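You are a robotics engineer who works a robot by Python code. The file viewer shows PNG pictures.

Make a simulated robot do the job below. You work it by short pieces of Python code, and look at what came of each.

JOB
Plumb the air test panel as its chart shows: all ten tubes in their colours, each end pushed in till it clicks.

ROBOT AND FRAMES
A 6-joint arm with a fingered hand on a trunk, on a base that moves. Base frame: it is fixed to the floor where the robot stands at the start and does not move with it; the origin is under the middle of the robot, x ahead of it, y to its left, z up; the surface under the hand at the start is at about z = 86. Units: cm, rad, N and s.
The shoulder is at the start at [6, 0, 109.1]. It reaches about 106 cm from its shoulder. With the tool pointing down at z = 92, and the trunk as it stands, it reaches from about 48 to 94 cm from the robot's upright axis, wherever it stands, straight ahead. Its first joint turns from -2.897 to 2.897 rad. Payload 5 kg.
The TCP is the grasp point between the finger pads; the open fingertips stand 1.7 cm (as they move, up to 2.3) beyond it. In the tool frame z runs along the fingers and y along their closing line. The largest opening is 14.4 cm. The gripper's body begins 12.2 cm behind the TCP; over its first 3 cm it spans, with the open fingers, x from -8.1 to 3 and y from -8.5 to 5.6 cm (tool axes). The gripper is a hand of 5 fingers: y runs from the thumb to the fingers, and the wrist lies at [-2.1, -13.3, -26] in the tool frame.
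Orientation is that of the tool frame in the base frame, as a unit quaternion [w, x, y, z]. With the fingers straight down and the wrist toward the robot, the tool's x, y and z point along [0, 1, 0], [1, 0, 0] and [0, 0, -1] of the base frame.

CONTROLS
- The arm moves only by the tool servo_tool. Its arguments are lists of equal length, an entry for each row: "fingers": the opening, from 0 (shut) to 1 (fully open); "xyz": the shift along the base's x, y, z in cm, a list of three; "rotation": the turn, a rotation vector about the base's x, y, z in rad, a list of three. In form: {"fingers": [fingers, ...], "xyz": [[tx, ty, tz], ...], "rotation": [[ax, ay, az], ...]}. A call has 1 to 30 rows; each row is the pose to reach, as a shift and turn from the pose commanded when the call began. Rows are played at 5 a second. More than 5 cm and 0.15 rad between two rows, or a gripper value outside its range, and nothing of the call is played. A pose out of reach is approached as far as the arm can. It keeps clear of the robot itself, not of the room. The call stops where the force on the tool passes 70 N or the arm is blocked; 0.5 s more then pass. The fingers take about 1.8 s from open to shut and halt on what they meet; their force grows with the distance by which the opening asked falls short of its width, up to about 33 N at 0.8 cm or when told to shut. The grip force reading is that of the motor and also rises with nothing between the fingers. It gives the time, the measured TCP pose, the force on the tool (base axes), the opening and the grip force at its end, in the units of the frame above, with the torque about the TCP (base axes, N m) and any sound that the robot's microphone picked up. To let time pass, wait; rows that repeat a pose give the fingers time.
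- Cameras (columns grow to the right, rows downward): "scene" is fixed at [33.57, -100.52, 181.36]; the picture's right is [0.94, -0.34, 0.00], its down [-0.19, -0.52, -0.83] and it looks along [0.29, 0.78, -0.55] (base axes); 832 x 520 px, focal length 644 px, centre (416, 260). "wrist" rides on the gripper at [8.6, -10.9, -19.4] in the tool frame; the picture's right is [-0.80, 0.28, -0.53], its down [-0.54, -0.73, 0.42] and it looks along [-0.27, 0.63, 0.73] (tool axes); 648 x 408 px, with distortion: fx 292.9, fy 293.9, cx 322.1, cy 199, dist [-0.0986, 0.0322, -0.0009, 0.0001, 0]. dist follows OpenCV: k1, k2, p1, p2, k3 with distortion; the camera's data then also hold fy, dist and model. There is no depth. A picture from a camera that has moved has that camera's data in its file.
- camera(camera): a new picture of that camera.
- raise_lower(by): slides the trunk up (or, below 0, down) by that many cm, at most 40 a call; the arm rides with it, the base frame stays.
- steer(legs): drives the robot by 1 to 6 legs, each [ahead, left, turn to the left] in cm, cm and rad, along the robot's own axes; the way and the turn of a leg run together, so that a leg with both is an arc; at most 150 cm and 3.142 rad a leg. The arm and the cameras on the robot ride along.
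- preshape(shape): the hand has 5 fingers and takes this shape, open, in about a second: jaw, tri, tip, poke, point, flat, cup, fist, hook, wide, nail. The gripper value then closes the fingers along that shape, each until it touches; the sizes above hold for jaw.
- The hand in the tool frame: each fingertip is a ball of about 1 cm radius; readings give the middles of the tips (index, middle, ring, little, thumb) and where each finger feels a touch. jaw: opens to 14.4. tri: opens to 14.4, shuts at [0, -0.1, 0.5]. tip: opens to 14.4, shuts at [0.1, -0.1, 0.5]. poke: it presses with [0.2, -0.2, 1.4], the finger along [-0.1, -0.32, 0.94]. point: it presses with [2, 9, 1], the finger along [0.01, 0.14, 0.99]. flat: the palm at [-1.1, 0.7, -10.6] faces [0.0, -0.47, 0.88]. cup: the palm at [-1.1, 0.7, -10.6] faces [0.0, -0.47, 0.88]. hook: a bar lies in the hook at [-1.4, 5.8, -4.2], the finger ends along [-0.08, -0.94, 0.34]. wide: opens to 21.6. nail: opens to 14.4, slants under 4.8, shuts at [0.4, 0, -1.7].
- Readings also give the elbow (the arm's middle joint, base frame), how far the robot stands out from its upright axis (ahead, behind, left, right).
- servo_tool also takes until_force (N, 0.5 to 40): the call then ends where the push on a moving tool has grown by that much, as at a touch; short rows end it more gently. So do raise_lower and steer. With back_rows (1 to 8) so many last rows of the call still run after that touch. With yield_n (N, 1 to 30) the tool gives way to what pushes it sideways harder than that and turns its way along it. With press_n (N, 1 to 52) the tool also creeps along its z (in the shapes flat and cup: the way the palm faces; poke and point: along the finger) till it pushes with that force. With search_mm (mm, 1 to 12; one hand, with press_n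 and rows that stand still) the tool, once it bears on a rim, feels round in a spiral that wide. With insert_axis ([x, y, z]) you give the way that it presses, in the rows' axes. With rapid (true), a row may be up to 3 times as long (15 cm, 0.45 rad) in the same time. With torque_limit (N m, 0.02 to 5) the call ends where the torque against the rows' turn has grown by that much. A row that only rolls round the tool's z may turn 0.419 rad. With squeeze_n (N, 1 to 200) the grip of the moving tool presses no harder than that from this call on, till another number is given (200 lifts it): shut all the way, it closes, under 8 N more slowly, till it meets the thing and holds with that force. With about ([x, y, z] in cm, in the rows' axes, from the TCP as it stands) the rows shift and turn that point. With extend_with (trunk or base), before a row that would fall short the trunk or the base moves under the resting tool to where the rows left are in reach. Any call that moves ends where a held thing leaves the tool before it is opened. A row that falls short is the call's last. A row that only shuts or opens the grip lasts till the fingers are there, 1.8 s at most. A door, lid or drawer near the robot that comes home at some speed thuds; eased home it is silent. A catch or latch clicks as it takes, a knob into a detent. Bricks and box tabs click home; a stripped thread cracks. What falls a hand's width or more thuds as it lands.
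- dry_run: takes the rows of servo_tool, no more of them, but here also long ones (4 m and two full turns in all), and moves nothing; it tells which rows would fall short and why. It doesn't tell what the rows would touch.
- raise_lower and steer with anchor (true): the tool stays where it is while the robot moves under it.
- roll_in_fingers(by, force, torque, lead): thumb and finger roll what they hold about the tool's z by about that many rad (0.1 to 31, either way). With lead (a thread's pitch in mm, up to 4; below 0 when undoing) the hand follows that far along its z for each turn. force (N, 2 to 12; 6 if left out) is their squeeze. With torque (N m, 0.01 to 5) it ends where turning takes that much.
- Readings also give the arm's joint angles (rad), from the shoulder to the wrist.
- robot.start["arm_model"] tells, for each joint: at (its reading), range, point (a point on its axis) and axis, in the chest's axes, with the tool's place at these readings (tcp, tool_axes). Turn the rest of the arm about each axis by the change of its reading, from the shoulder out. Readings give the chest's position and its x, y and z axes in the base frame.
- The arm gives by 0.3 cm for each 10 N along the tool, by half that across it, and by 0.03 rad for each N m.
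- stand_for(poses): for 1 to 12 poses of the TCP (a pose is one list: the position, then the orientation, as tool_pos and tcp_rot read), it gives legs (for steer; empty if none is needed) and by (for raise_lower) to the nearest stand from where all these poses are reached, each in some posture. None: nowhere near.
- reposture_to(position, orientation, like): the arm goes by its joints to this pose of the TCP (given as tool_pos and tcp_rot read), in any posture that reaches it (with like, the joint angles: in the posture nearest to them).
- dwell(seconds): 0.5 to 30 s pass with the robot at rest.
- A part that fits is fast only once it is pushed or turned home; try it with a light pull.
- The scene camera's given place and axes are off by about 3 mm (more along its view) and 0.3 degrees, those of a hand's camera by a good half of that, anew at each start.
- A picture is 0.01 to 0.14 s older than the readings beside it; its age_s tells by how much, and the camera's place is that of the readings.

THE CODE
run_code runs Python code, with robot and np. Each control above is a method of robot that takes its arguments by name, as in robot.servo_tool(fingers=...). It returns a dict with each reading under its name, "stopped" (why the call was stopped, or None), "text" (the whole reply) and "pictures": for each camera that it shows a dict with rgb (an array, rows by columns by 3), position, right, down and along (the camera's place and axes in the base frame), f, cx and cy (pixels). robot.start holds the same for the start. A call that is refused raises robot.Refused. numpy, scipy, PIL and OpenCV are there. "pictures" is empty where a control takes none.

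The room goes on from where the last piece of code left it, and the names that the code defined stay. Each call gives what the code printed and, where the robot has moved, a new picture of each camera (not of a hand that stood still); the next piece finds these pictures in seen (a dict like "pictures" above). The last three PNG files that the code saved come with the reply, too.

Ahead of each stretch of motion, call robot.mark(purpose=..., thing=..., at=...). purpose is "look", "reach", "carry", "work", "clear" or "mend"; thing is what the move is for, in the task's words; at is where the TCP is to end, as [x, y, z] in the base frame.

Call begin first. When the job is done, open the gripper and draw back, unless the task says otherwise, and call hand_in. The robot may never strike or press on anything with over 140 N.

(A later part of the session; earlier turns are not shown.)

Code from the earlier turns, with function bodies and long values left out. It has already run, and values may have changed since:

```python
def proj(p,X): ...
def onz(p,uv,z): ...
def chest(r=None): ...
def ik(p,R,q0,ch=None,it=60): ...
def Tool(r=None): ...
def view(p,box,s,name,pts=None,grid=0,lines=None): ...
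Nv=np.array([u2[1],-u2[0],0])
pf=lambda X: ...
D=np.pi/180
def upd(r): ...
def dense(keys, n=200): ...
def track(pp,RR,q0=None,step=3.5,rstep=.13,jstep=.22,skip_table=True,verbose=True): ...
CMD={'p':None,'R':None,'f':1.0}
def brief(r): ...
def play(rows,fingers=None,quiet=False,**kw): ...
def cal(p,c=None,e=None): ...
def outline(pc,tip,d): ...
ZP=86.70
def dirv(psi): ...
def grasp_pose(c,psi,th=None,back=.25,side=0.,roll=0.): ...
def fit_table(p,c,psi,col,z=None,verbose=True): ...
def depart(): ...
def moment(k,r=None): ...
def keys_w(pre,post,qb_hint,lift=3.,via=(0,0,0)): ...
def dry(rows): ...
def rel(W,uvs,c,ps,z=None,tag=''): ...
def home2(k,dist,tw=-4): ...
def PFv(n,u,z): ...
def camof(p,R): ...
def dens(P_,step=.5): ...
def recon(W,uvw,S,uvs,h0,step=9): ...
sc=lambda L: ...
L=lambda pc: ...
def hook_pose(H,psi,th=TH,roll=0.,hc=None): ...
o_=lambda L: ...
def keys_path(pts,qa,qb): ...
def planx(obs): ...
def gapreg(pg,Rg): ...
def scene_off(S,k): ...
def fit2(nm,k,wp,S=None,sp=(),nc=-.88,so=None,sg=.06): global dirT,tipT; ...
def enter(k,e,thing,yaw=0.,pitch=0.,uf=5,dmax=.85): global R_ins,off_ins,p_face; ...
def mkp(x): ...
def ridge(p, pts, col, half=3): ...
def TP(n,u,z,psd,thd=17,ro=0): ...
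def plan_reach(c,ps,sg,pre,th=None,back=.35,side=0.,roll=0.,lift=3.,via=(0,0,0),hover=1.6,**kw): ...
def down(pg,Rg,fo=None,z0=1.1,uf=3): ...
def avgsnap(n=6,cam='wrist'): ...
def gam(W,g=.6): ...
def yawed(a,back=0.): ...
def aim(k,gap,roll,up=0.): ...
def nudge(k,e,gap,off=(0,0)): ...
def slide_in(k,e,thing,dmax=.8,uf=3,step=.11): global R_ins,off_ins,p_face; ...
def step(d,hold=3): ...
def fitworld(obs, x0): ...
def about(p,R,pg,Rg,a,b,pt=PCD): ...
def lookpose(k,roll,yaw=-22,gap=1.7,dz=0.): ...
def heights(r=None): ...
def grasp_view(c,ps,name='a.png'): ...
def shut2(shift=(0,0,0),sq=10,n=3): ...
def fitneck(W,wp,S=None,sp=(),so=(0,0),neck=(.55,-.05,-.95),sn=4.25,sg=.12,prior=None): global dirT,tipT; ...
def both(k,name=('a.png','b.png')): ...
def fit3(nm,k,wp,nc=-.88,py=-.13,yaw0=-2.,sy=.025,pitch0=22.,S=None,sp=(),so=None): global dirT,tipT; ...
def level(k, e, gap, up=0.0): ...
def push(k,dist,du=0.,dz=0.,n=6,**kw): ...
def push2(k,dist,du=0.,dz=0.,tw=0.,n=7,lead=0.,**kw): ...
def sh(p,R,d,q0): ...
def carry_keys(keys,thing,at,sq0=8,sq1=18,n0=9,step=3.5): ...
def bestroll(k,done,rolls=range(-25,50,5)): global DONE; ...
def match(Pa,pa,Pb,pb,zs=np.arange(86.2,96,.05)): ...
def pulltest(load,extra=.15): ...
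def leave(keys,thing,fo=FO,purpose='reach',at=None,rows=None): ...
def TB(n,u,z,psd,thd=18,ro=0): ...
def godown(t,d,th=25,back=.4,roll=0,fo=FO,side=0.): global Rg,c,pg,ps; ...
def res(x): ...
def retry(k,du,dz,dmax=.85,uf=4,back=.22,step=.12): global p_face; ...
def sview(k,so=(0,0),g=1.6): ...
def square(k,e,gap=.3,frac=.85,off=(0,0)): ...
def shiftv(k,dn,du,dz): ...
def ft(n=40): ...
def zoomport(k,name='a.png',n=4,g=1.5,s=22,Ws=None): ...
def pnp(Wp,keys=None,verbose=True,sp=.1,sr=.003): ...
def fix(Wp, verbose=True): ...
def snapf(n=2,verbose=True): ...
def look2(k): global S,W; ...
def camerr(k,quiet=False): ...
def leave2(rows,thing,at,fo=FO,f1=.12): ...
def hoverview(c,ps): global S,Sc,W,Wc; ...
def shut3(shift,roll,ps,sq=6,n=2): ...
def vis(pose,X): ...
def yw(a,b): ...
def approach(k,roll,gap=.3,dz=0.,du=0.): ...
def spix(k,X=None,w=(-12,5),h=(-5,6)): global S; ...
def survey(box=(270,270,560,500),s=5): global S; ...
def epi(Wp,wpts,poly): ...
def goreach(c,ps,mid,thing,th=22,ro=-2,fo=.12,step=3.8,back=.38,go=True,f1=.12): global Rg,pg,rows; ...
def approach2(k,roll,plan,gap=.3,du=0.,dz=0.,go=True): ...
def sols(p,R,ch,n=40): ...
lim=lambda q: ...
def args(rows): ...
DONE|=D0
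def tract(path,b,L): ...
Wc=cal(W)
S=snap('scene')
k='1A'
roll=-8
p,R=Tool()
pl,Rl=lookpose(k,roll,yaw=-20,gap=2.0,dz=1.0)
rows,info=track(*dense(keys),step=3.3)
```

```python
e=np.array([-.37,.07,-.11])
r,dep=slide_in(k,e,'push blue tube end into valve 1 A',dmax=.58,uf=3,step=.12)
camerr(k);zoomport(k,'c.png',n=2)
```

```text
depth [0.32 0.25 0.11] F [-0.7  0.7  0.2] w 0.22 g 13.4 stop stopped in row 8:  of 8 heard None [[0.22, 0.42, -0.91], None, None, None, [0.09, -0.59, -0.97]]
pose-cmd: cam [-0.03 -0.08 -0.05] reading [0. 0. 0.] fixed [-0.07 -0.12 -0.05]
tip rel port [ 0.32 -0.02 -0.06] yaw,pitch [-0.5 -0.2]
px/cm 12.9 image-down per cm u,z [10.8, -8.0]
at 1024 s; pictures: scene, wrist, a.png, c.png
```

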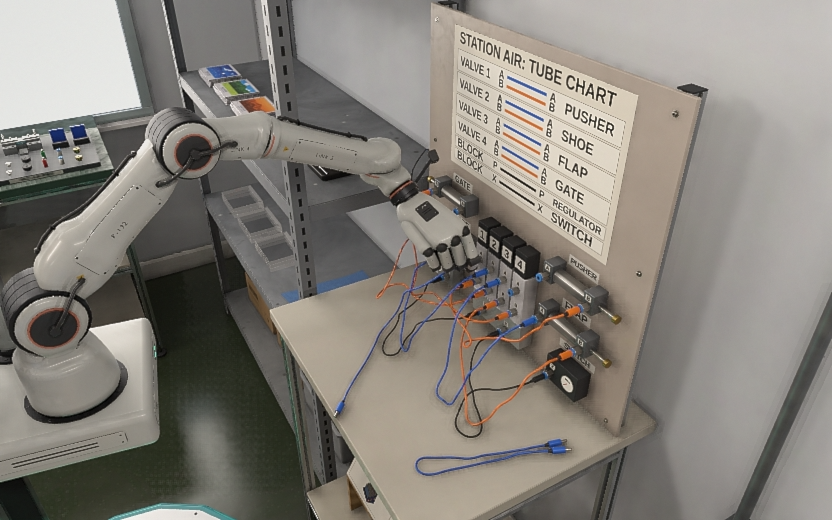

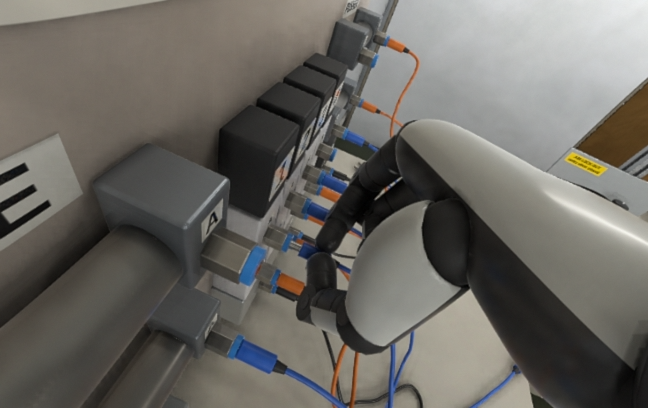

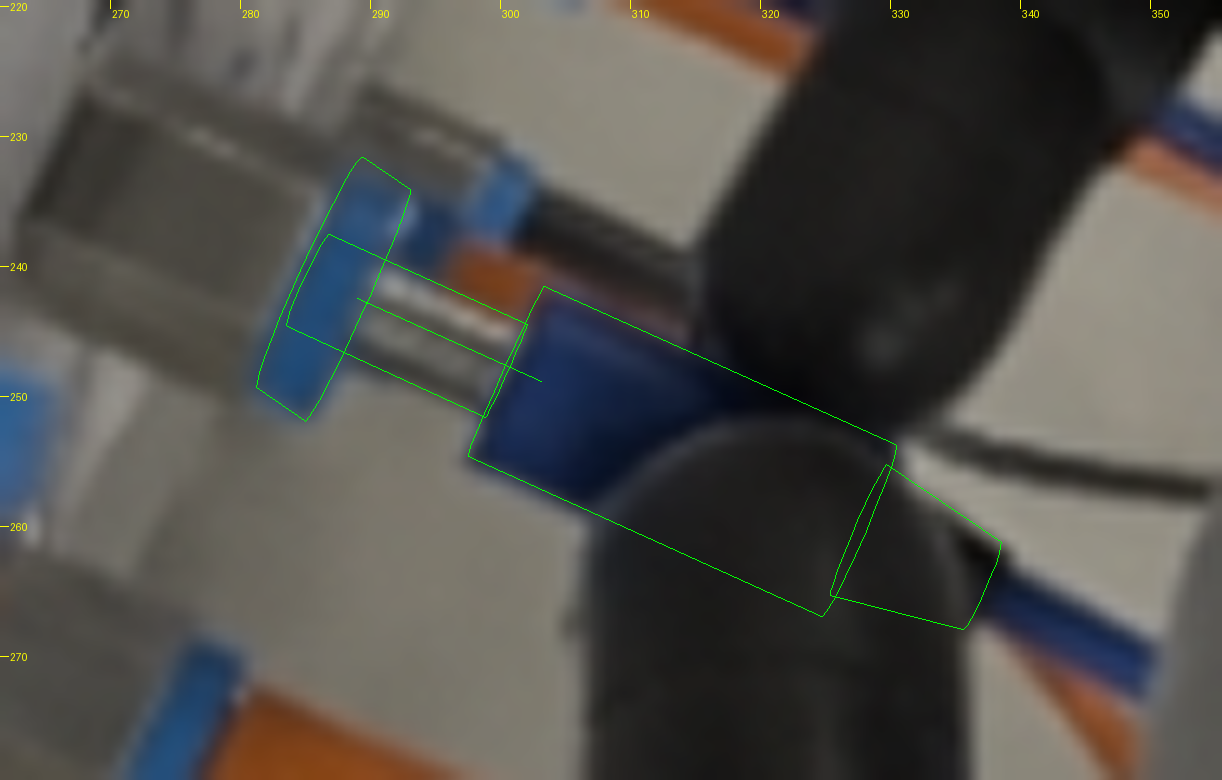

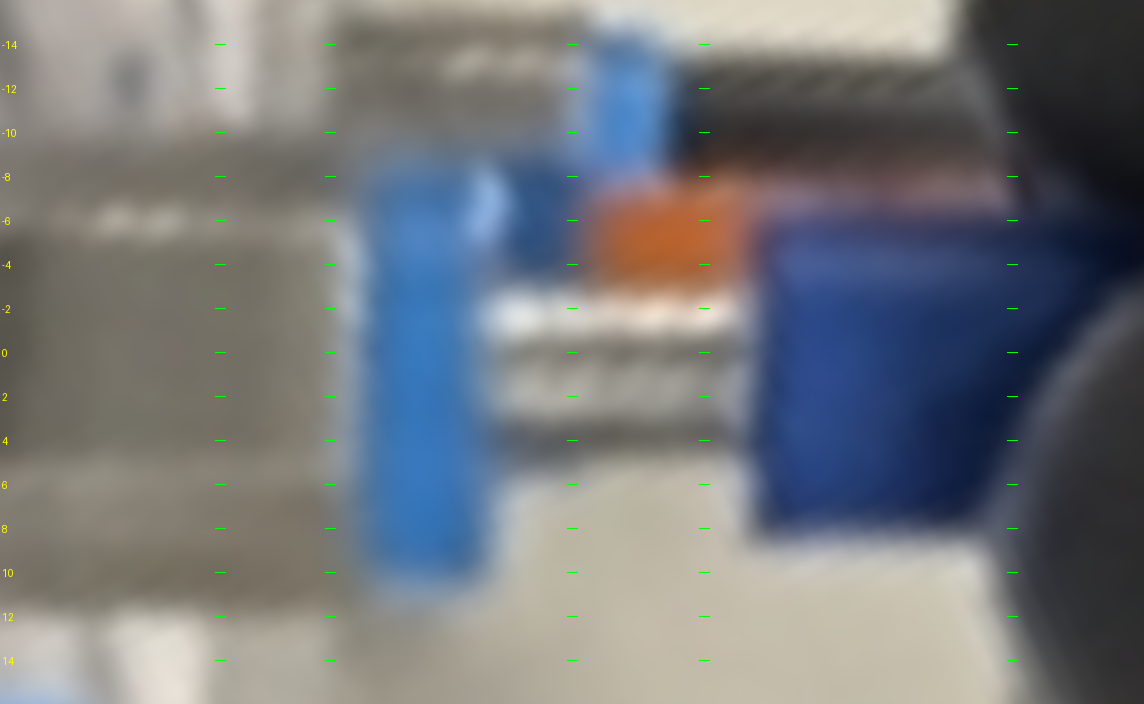

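```python
r,F=push2(k,1.55,du=.0,dz=.18,tw=-2,n=7,squeeze_n=200)
moment(k);e,W=camerr(k)
```

```text
t=1026.0 pos=[83.74, 4.73, 103.06] F=[-13.3, -1.0, -0.7] T=[-0.01, -0.12, -0.05] w=0.17 g=33.1 q=[-0.283, 0.826, 0.0, 1.141, -1.302, 1.314, 1.805] stop=None | touch: [[0.25, 0.4, -1.02], -, -, -, [0.03, -0.49, -0.98]] | joints allow a turn about the tool's z of: [0.524, -1.396] | heard: snap
hand depth [1.41 0.26 0.16] F [-13.3   1.2  -0.7] HEARD snap
F [-13.28   1.2   -0.7 ] M at hole (n,u,z) [-0.02 -0.01 -0.09]
pose-cmd: cam [-0.02 -0.1   0.14] reading [0. 0. 0.] fixed [-0.06 -0.11  0.06]
tip rel port [ 1.42 -0.1   0.1 ] yaw,pitch [-2.2 -0.1]
at 1026 s; pictures: scene, wrist, a.png
```

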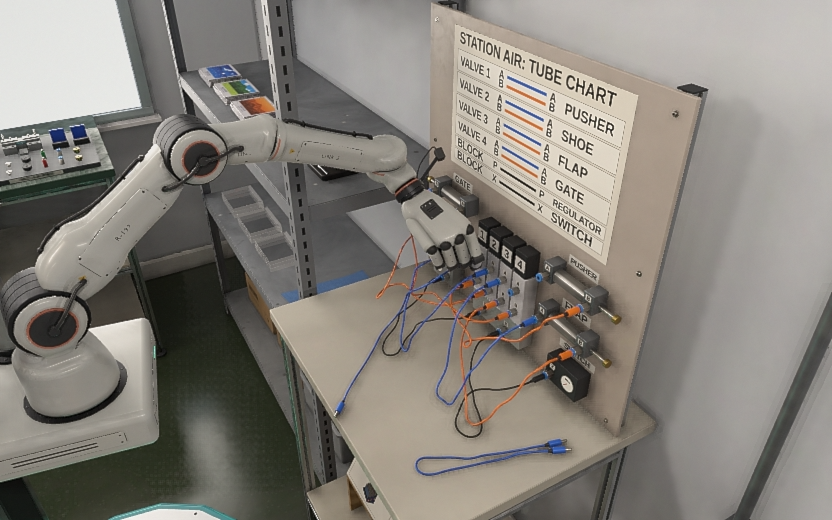

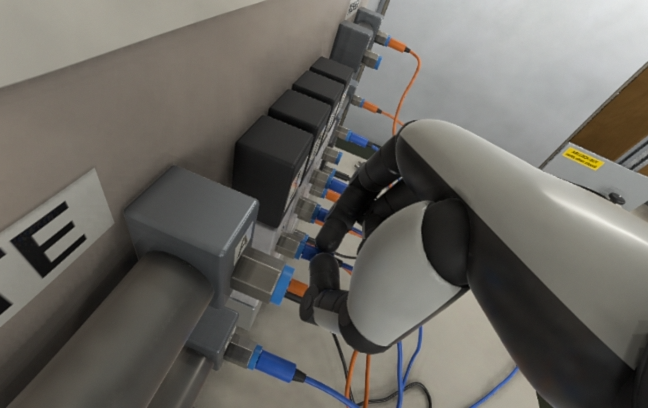

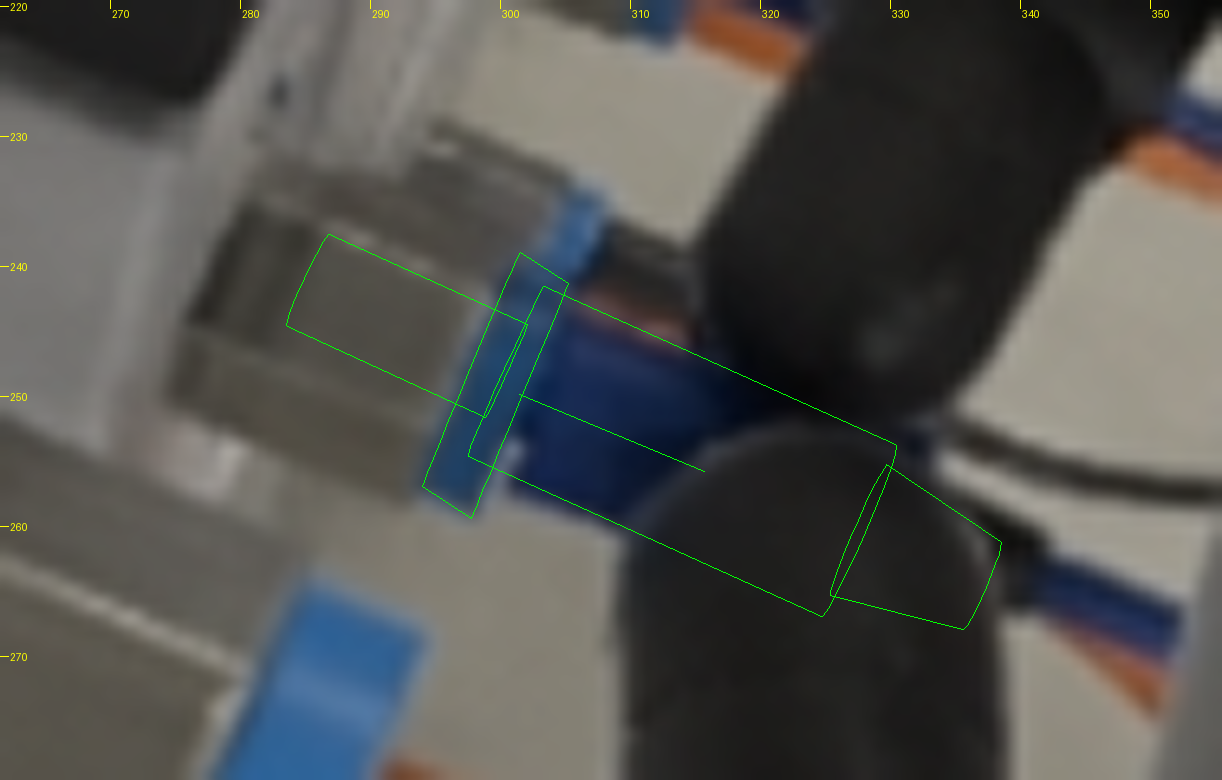

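```python
r,F=push2(k,.3,du=.03,dz=-.02,tw=0,n=2)
moment(k);e,W=camerr(k);zoomport(k,'c.png',n=2)
```

```text
t=1026.7 pos=[83.79, 4.63, 103.11] F=[-20.3, -2.9, 0.2] T=[0.0, -0.2, -0.05] w=0.17 g=33.3 q=[-0.283, 0.833, 0.0, 1.133, -1.3, 1.319, 1.803] stop=None | touch: [[0.11, 0.49, -0.9], -, -, -, [-0.08, -0.53, -1.05]] | joints allow a turn about the tool's z of: [0.524, -1.396]
hand depth [1.44 0.15 0.21] F [-20.5   0.5   0.2] HEARD None
F [-20.5    0.48   0.2 ] M at hole (n,u,z) [-0.03 -0.02 -0.11]
pose-cmd: cam [0.04 0.1  0.  ] reading [0. 0. 0.] fixed [-0.03 -0.01  0.  ]
tip rel port [ 1.48 -0.11  0.1 ] yaw,pitch [-2.4 -0. ]
px/cm 12.9 image-down per cm u,z [10.9, -7.9]
at 1027 s; pictures: scene, wrist, a.png, c.png
```

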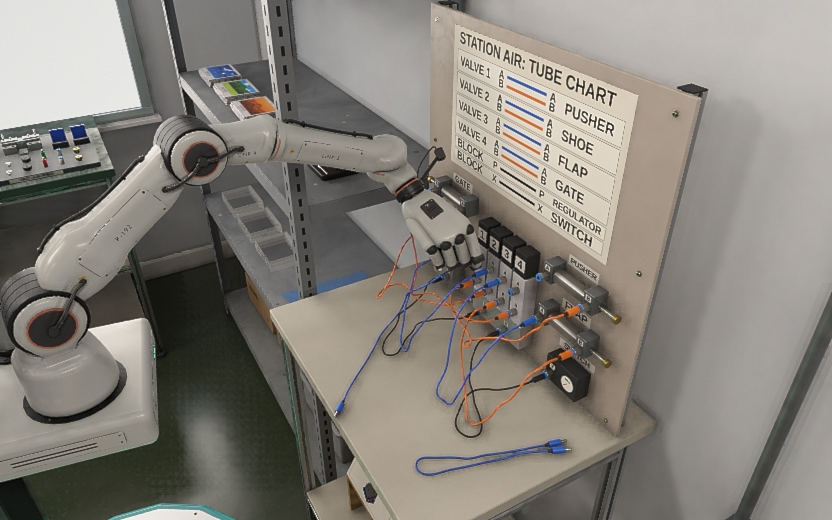

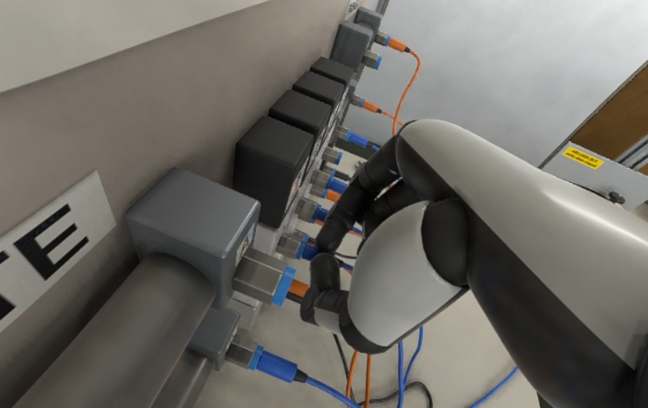

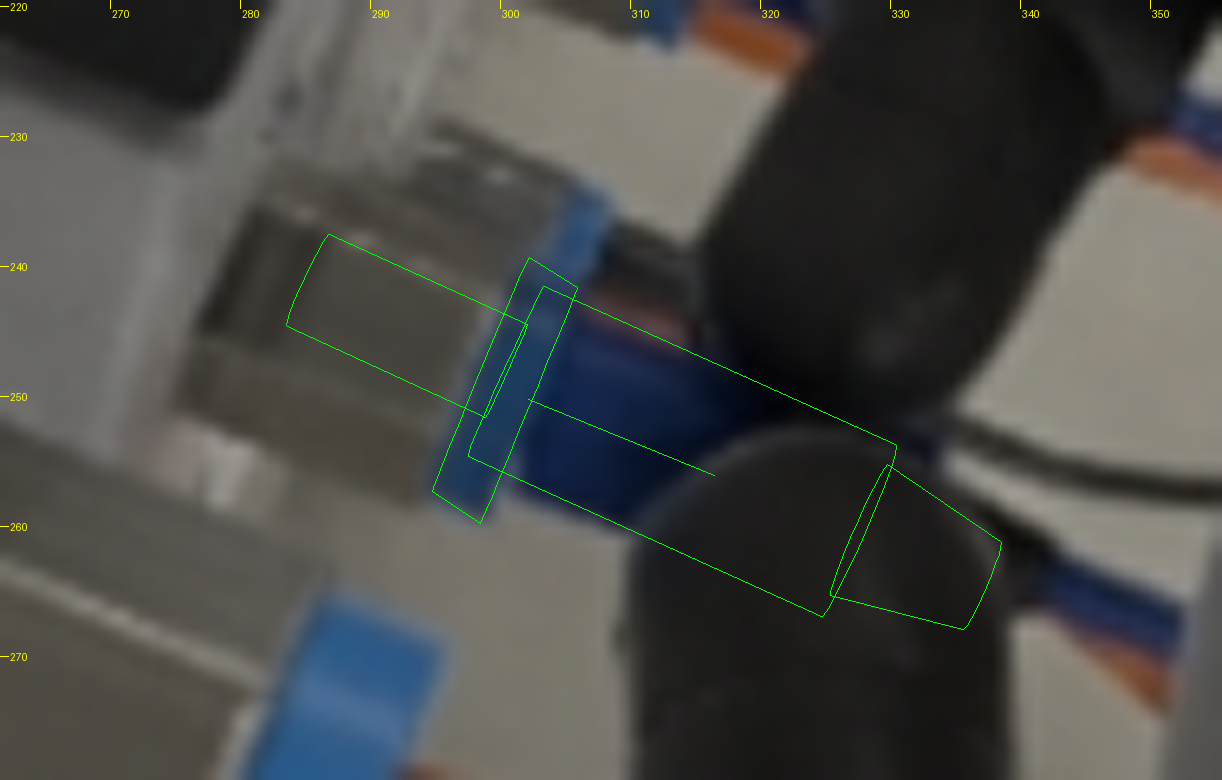

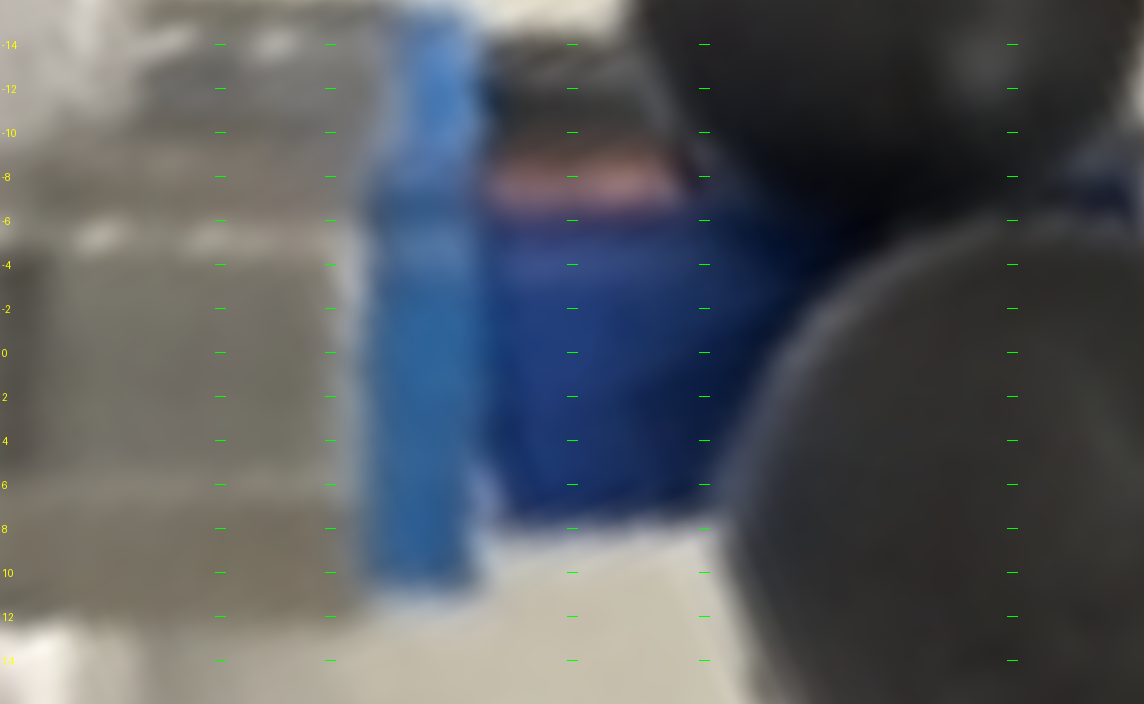

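```python
DONE.add(k);F=pulltest(20.5,extra=.15)
survey(box=(300,260,460,440),s=6)
cL,psL=fit_table(S,PFv(48.4,-17.5,ZP),-133*D,'blue')
for psd in (np.degrees(psL),-125,-115):
  for th,ro in ((22,-2),(18,-2),(26,-2)):
    pg_,Rg_=grasp_pose(cL,psd*D,th*D,back=.4,roll=ro*D)
    for dx,dz in ((0,0),(0,-12),(7,-12),(7,0)):
        ch=(chest()[0]+[dx,0,dz],chest()[1]);q,e=ik(pg_,Rg_,np.array([.1,.99,0,1.28,-.58,2,3.1]),ch);print(round(psd),th,dx,dz,q.round(2),round(e,3))
```

```text
t=1027.9 pos=[83.69, 4.75, 103.13] F=[8.8, 2.0, -0.5] T=[-0.02, 0.07, -0.03] w=0.09 g=33.1 q=[-0.284, 0.808, 0.0, 1.169, -1.306, 1.304, 1.819] stop=None | touch: [[0.23, 0.46, -0.86], -, -, -, [0.11, -0.49, -1.01]] | joints allow a turn about the tool's z of: [0.524, -1.222]
pull F [ 9.   0.5 -0.5] None
plug [50.53 -9.72 86.7 ] nuz [ 48.24 -17.91  86.7 ] psi -121.5 corr 0.919
-121 22 0 0 [ 0.11  0.95  0.    1.36 -0.63  1.94  3.08] 0.0
-121 22 0 -12 [ 0.11  0.76  0.    1.38 -0.79  2.22  2.92] 0.0
-121 22 7 -12 [ 0.12  0.58  0.    1.67 -0.69  2.03  3.02] 0.0
-121 22 7 0 [ 0.12  0.8   0.    1.66 -0.55  1.74  3.17] 0.0
-121 18 0 0 [ 0.13  0.92  0.    1.4  -0.58  1.9   3.04] 0.0
-121 18 0 -12 [ 0.13  0.73  0.    1.4  -0.73  2.17  2.9 ] 0.0
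-121 18 7 -12 [ 0.14  0.56  0.    1.7  -0.64  1.99  2.98] 0.0
-121 18 7 0 [ 0.14  0.77  0.    1.69 -0.5   1.7   3.12] 0.0
-121 26 0 0 [ 0.08  0.98  0.    1.33 -0.69  2.    3.11] 0.0
-121 26 0 -12 [ 0.08  0.79  0.    1.35 -0.85  2.27  2.94] 0.0
-121 26 7 -12 [ 0.09  0.61  0.    1.65 -0.74  2.07  3.06] 0.0
-121 26 7 0 [ 0.09  0.83  0.    1.63 -0.59  1.78  3.21] 0.0
-125 22 0 0 [ 0.12  0.96  0.    1.35 -0.61  1.95  3.11] 0.0
-125 22 0 -12 [ 0.12  0.76  0.    1.36 -0.76  2.23  2.95] 0.0
-125 22 7 -12 [ 0.14  0.59  0.    1.66 -0.66  2.03  3.05] 0.0
-125 22 7 0 [ 0.14  0.81  0.    1.65 -0.52  1.75  3.19] 0.0
-125 18 0 0 [ 0.14  0.93  0.    1.39 -0.55  1.9   3.07] 0.0
-125 18 0 -12 [ 0.14  0.73  0.    1.39 -0.7   2.18  2.93] 0.0
-125 18 7 -12 [ 0.16  0.56  0.    1.69 -0.61  2.    3.01] 0.0
-125 18 7 0 [ 0.16  0.78  0.    1.68 -0.47  1.71  3.14] 0.0
-125 26 0 0 [ 0.1   0.99  0.    1.31 -0.67  2.01  3.13] 0.0
-125 26 0 -12 [ 0.1   0.8   0.    1.33 -0.83  2.28  2.97] 0.0
-125 26 7 -12 [ 0.11  0.62  0.    1.64 -0.71  2.08  3.09] 0.0
-125 26 7 0 [ 0.11  0.84  0.    1.62 -0.57  1.79  3.23] 0.0
-115 22 0 0 [ 0.07  0.94  0.    1.39 -0.68  1.92  3.03] 0.0
-115 22 0 -12 [ 0.07  0.74  0.    1.41 -0.83  2.19  2.87] 0.0
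-115 22 7 -12 [ 0.08  0.57  0.    1.7  -0.73  2.01  2.97] 0.0
-115 22 7 0 [ 0.08  0.79  0.    1.69 -0.59  1.72  3.13] 0.0
-115 18 0 0 [ 0.1   0.91  0.    1.42 -0.62  1.88  2.99] 0.0
-115 18 0 -12 [ 0.1   0.72  0.    1.43 -0.78  2.16  2.84] 0.0
-115 18 7 -12 [ 0.11  0.54  0.    1.72 -0.68  1.98  2.93] 0.0
-115 18 7 0 [ 0.11  0.76  0.    1.71 -0.55  1.69  3.07] 0.0
-115 26 0 0 [ 0.05  0.97  0.    1.36 -0.73  1.97  3.06] 0.0
-115 26 0 -12 [ 0.05  0.77  0.    1.38 -0.89  2.24  2.89] 0.0
-115 26 7 -12 [ 0.06  0.59  0.    1.68 -0.78  2.04  3.01] 0.0
-115 26 7 0 [ 0.06  0.81  0.    1.66 -0.64  1.76  3.17] 0.0
at 1028 s; pictures: scene, wrist, b.png, c.png
```

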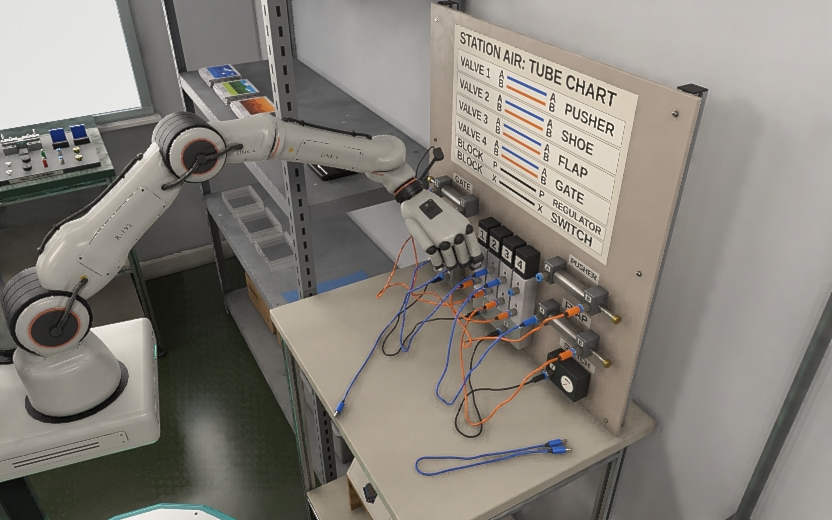

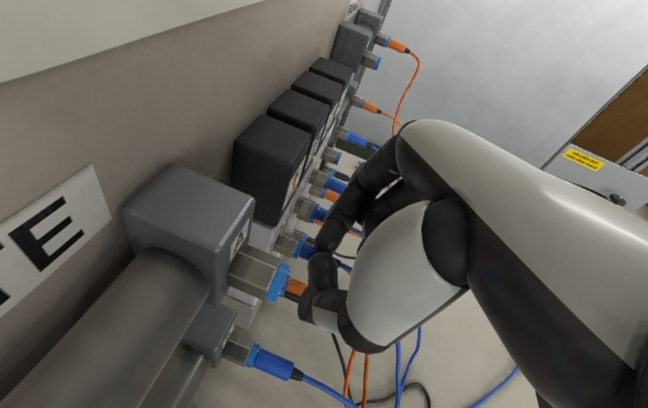

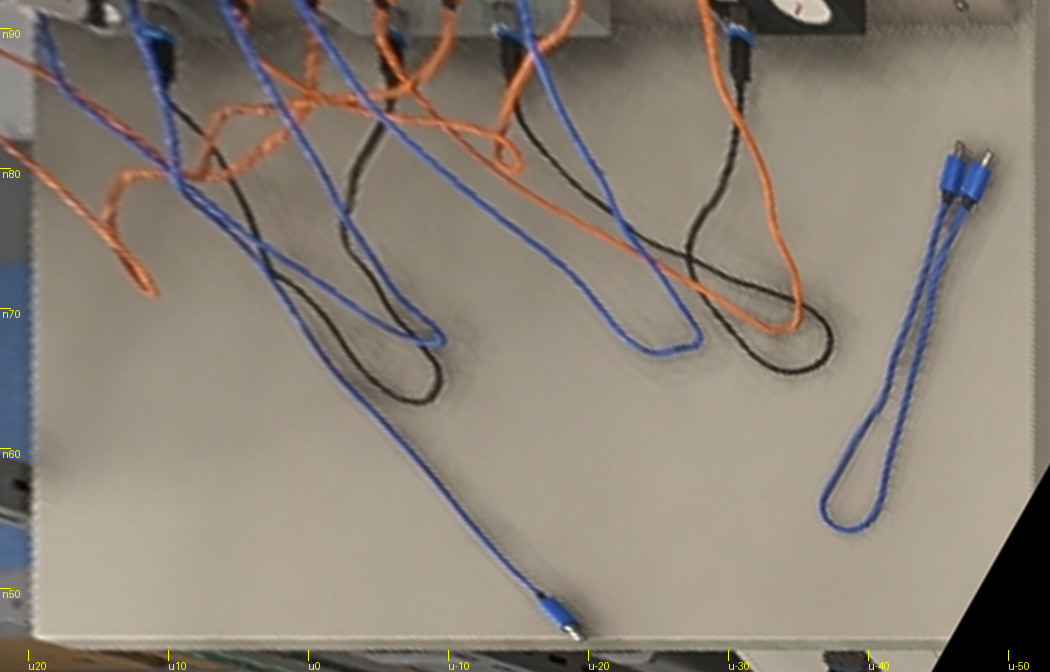

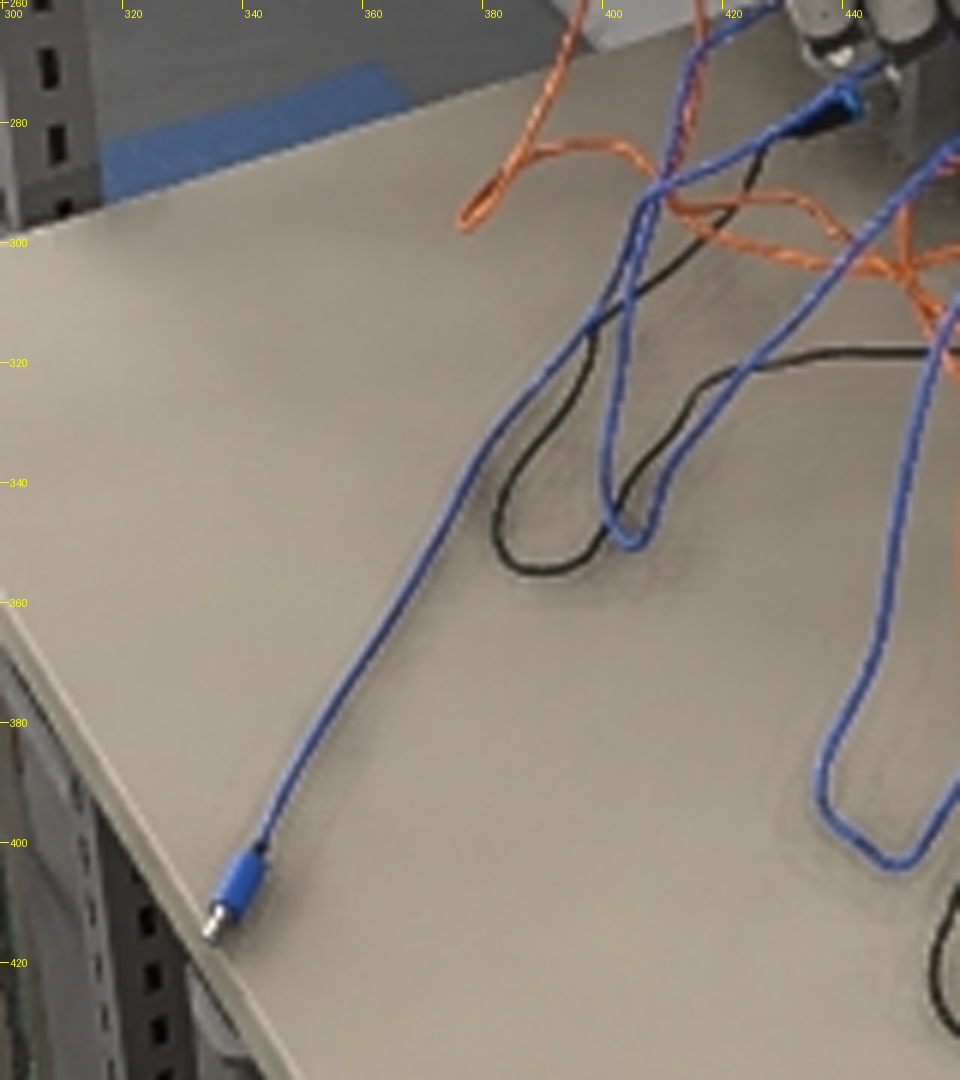

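```python
am=robot.start['arm_model'];print([j['range'] for j in (am['joints'] if isinstance(am,dict) and 'joints' in am else [])] or am)
Sc=cal(S)
a_=onz(Sc,(334.6,416),ZP);b_=onz(Sc,(343.3,400.3),ZP);print(pf(a_),pf(b_),np.degrees(np.arctan2(*(a_-b_)[[1,0]])))
u=proj(Sc,cL);view(S,(u[0]-25,u[1]-20,u[0]+25,u[1]+22),20,'b.png',None,5,outline(Sc,cL+2.45*dirv(psL),dirv(psL)))
c,ps=cL,psL
p,R=Tool();zt=R[:,2];pg,Rg=grasp_pose(c,ps,22*D,back=.38,roll=-2*D);DZ=11
keys=[(p,R),(p-1.3*zt-.4*Nv,R),(p-2.8*zt-2.6*Nv,R),TP(72,-11,109.5,-8,21,-5),TP(61,-14.5,108,-50,21,-3),TP(52,-17,103.5,-98,22,-2),(pg+[0,0,2.2+DZ],Rg)]
rows,info=track(*dense(keys),step=3.8,rstep=.14)
ch=(chest()[0]+[0,0,-DZ],chest()[1]);print(ik(pg,Rg,info['qend'],ch)[0].round(2))
```

```text
{'at': [-0.07034, -0.29077, 0.0, 1.80764, -0.36442, 1.14982, -0.22846], 'range': [[-2.86234, 2.86234], [-1.46608, 2.05949], [0.0, 0.0], [0.03491, 2.56563], [-2.86234, 2.86234], [-2.86234, 2.86234], [-3.00197, 3.00197]], 'point': [[5.96, -0.04, -17.14], [5.96, -0.05, 0.03], [2.92, -0.27, 10.19], [-0.43, -0.52, 35.03], [12.43, 0.39, 39.66], [40.22, 2.34, 41.17], [44.44, 2.35, 35.58]], 'axis': [[0.0004, 0.0005, -1.0], [-0.0702, 0.9975, 0.0004], [0.0, 0.0, 0.0], [-0.0702, 0.9975, 0.0004], [0.9961, 0.0701, 0.0543], [0.4581, 0.8434, -0.2806], [0.6023, 0.0003, -0.7983]], 'slides': [False, False, False, False, False, False, False], 'tcp': [53.57, 4.48, 15.16], 'tool_axes': [[0.0003, 1.0, 0.0006], [1.0, -0.0003, 0.0006], [0.0006, 0.0006, -1.0]]}
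[ 46.32 -19.76  86.7 ] [ 49.53 -16.76  86.7 ] -127.46142425701258
{'ok': True, 'n': 21, 'lim': 0.1, 'minj6': 1.3, 'clear': (1.0, '1A:idx'), 'qend': array([ 0.11,  0.74,  0.  ,  1.37, -0.81,  2.25,  2.9 ])}
[ 0.11  0.77  0.    1.38 -0.77  2.19  2.94]
at 1028 s; pictures: b.png
```

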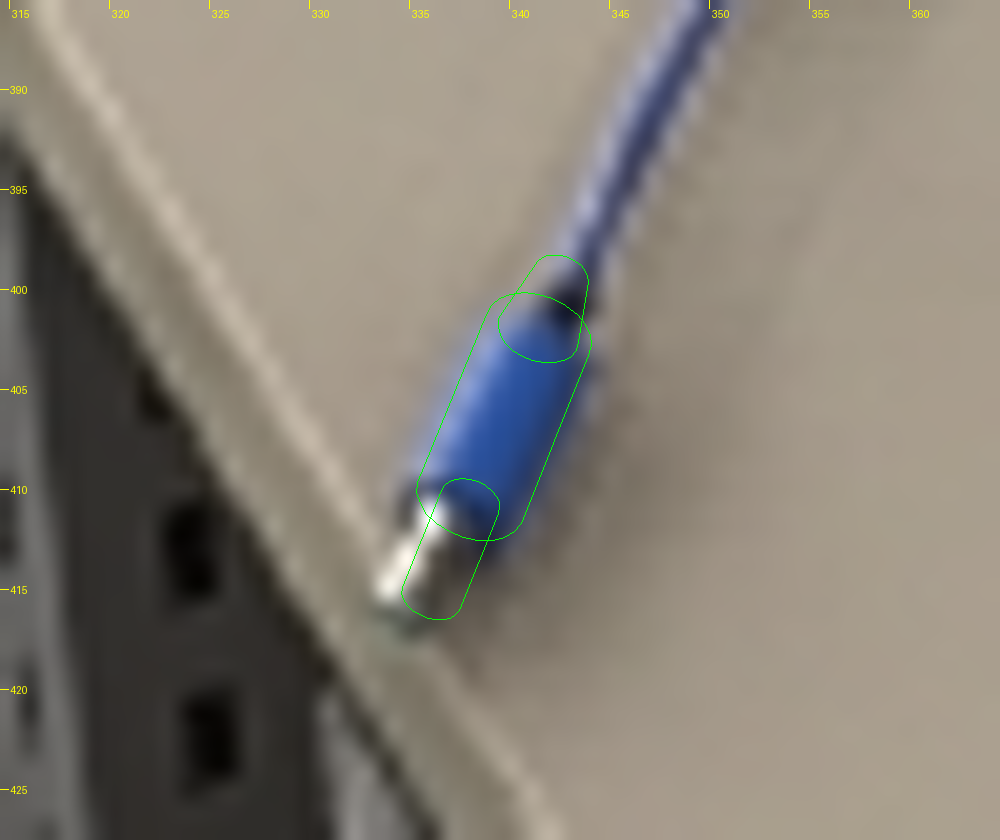

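```python
ps=-125*D;c=PFv(48.15,-18.0,ZP);DZ=13
pg,Rg=grasp_pose(c,ps,22*D,back=.38,roll=-2*D)
keys=[(p,R),(p-1.3*zt-.4*Nv,R),(p-2.8*zt-2.6*Nv,R),TP(72,-11,109.5,-8,21,-5),TP(61,-14.5,108.5,-50,21,-3),TP(52,-17,105,-98,22,-2),(pg+[0,0,2.4+DZ],Rg)]
rows,info=track(*dense(keys),step=3.8,rstep=.14)
assert info['ok'] and info['lim']>.04
r=leave2(rows,'other end of the valve 1 blue tube',pg,fo=.12,f1=.12)
assert not r['stopped'] and np.linalg.norm(Tool()[0]-rows[-1][0])<.5
r=upd(robot.raise_lower(by=-DZ));CMD['p']=None;CMD['R']=None;print(brief(r),chest()[0])
hoverview(c,ps)
```

```text
{'ok': True, 'n': 21, 'lim': 0.11, 'minj6': 1.3, 'clear': (1.0, '1A:idx'), 'qend': array([ 0.12,  0.72,  0.  ,  1.35, -0.83,  2.33,  2.89])}
t=1035.3 pos=[49.94, -9.92, 101.05] F=[-0.2, -0.4, -0.3] T=[0.01, -0.04, 0.0] w=1.62 g=0.0 q=[0.129, 0.712, 0.0, 1.36, -0.829, 2.325, 2.892] stop=None | joints allow a turn about the tool's z of: [0.0, -3.665]
Traceback (most recent call last):
  File "code552", line 7, in <module>
    assert not r['stopped'] and np.linalg.norm(Tool()[0]-rows[-1][0])<.5
           ^^^^^^^^^^^^^^^^^^^^^^^^^^^^^^^^^^^^^^^^^^^^^^^^^^^^^^^^^^^^^
AssertionError
at 1035 s; pictures: scene, wrist
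```

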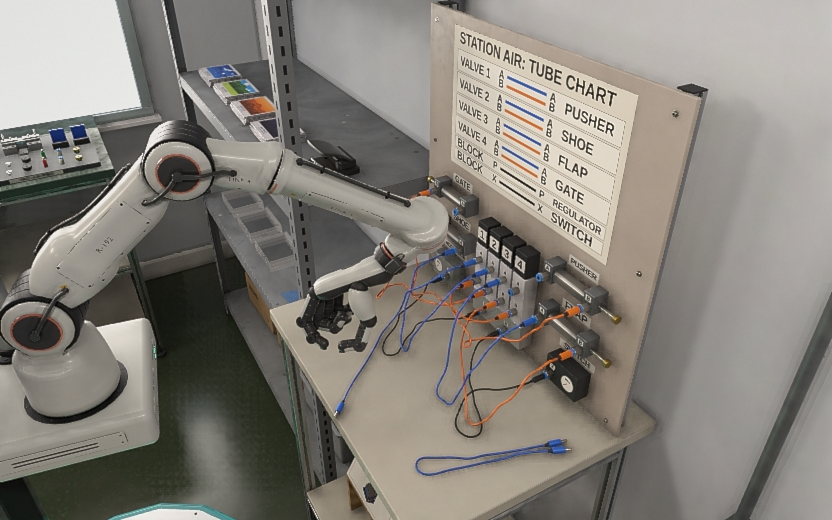

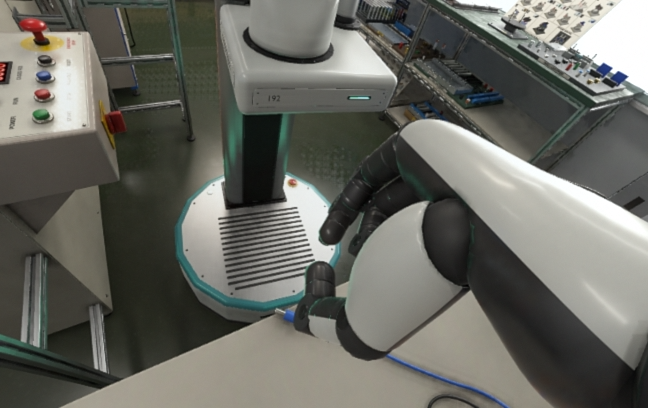

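```python
print(Tool()[0]-rows[-1][0],Tool()[0][2]-pg[2])
r=upd(robot.raise_lower(by=-DZ));CMD['p']=None;CMD['R']=None;print(brief(r),chest()[0])
hoverview(c,ps)
```

```text
[-0.38 -0.33 -0.02] 15.380304212449076
t=1037.4 pos=[49.92, -9.9, 88.23] F=[-0.8, 0.3, -0.4] T=[-0.03, 0.0, 0.0] w=1.62 g=0.1 q=[0.129, 0.71, 0.0, 1.361, -0.831, 2.327, 2.889] stop=None |  [ -0.94  -0.25 103.22]
at 1037 s; pictures: scene, wrist, a.png, b.png
```

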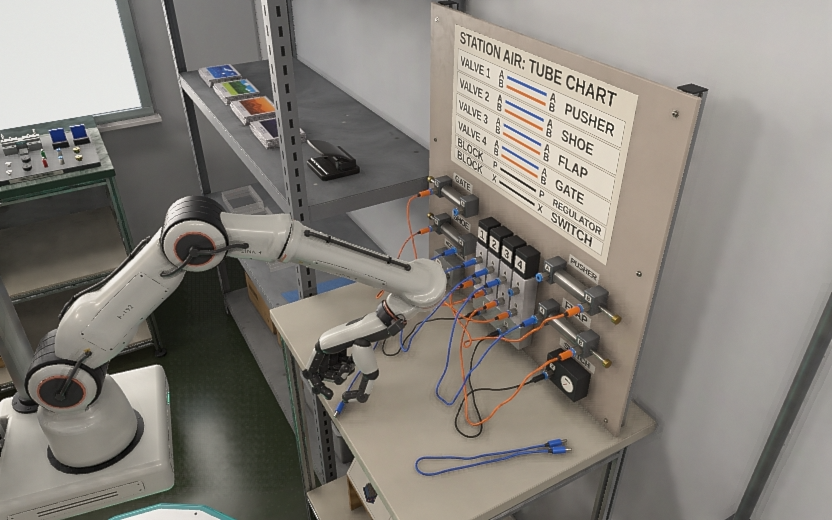

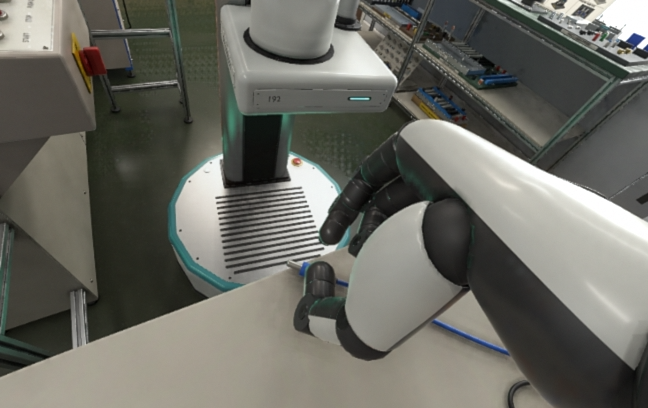

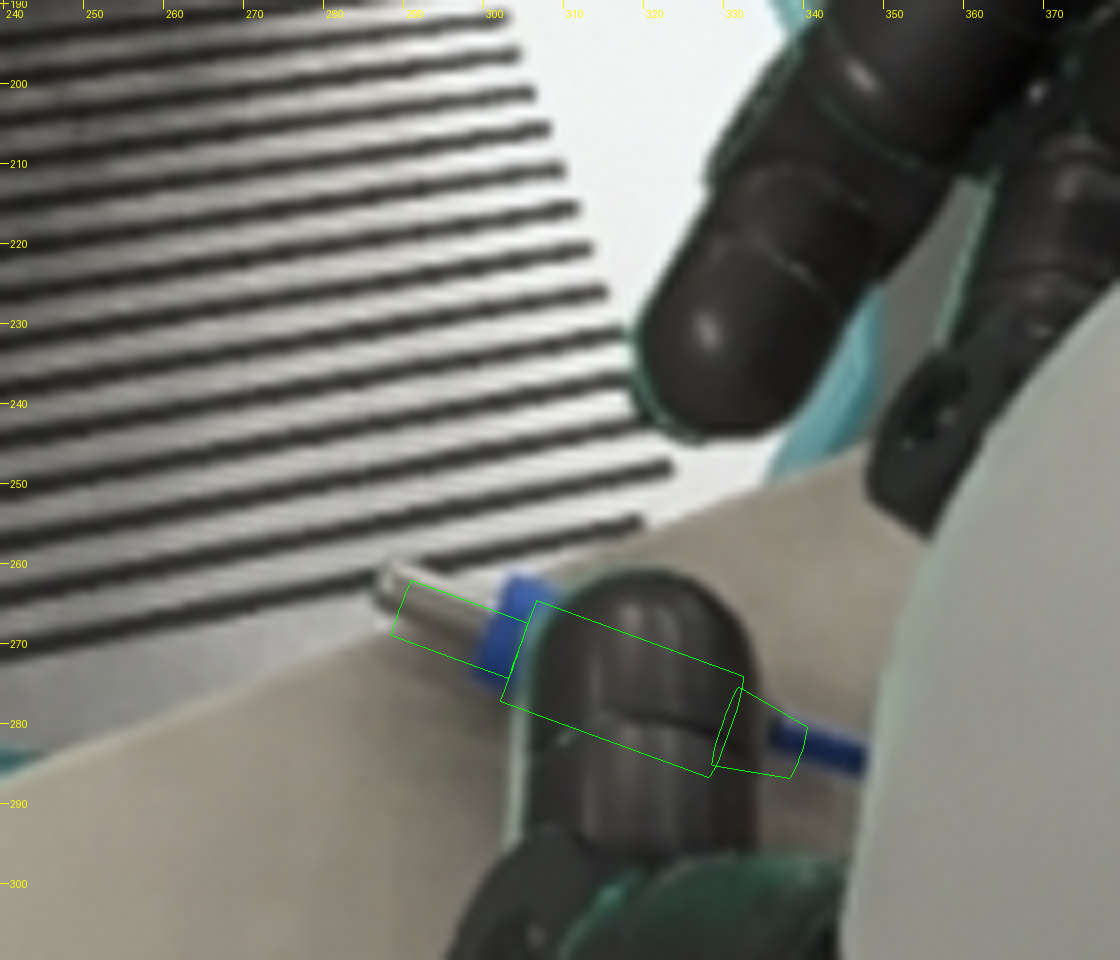

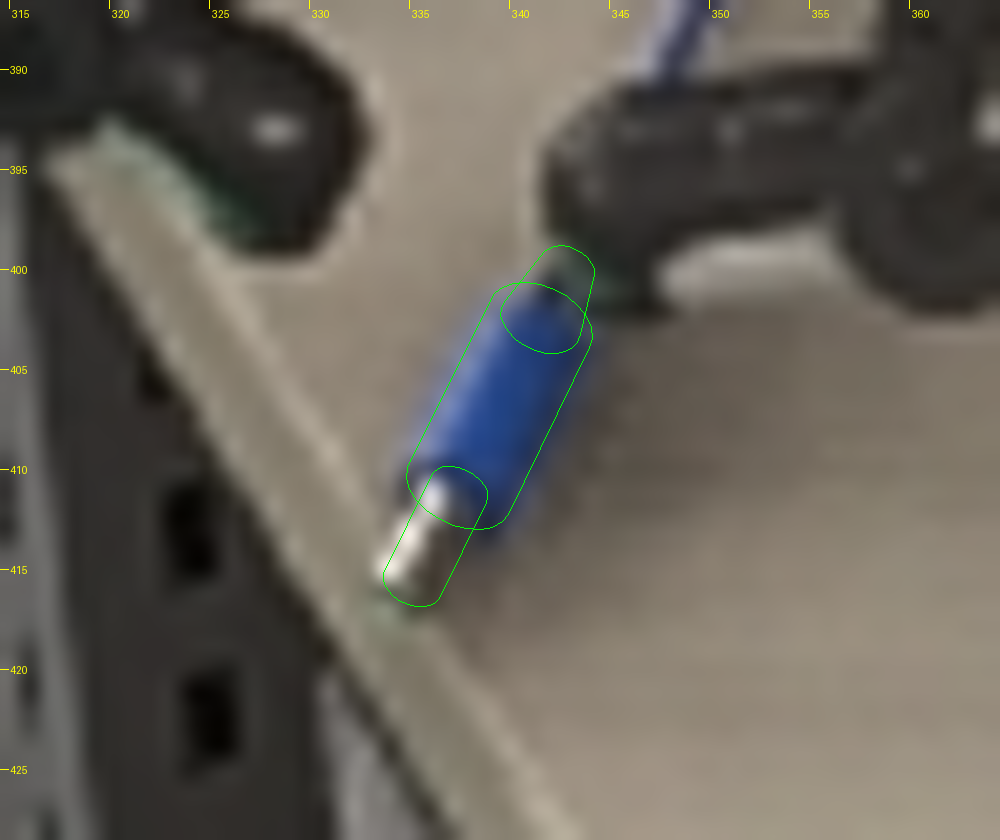

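```python
t,d=fitworld([(Wc,0,(287.3,262.7),.5),(Wc,1.3,(300.8,268.0),.6),(Wc,4.45,(335.7,281),1.0),(Sc,0,(334.8,415.8),.5),(Sc,1.3,(336.8,411.8),.5),(Sc,3.6,(341.6,402.8),.7)],[*(c+2.45*dirv(ps)),ps,0])
robot.mark(purpose='reach',thing='blue tube end for PUSHER A',at=(t-2.45*d).tolist())
W=godown(t,d,th=22,back=.4,fo=.105,roll=-2,side=.08)
```

```text
tip [ 46.2  -19.96  86.98] centre [ 47.92 -18.22  86.9 ] psi,pitch down [-125.    -1.7] res [-1.3 -0.1  0.8  0.5  1.   0.7 -0.8  0.2 -0.1 -1.1 -1.   0.5]
cmd-cam [ 0.22  0.08 -0.01]
t=1040.2 pos=[50.27, -9.85, 85.54] F=[-0.2, 0.0, 1.8] T=[-0.01, -0.01, 0.0] w=1.5 g=0.0 q=[0.127, 0.756, 0.0, 1.356, -0.785, 2.26, 2.934] stop=stopped in row 7: the force on the tool changed by as much as was asked; the commanded pose now lies on the row's line, as far along as the tool got | touch: [-, -, -, -, [-0.37, -2.21, -0.63]] | joints allow a turn about the tool's z of: [0.0, -3.665] | stopped in row 7: the force on the tool changed by as much as was asked; the commanded pose now lies on the row's line, as far along as the tool got
ball heights [1.06, 1.19]
centre in tool [ 0.82  0.07 -1.12] dir [ 0.94 -0.    0.35] back 0.43 [[0.39, 1.8, -1.52], [-1.25, -0.5, -6.74], [-3.49, -0.87, -7.88], [-5.15, -1.21, -8.81], [0.27, -1.94, -1.85]]
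at 1040 s; pictures: scene, wrist, a.png
```

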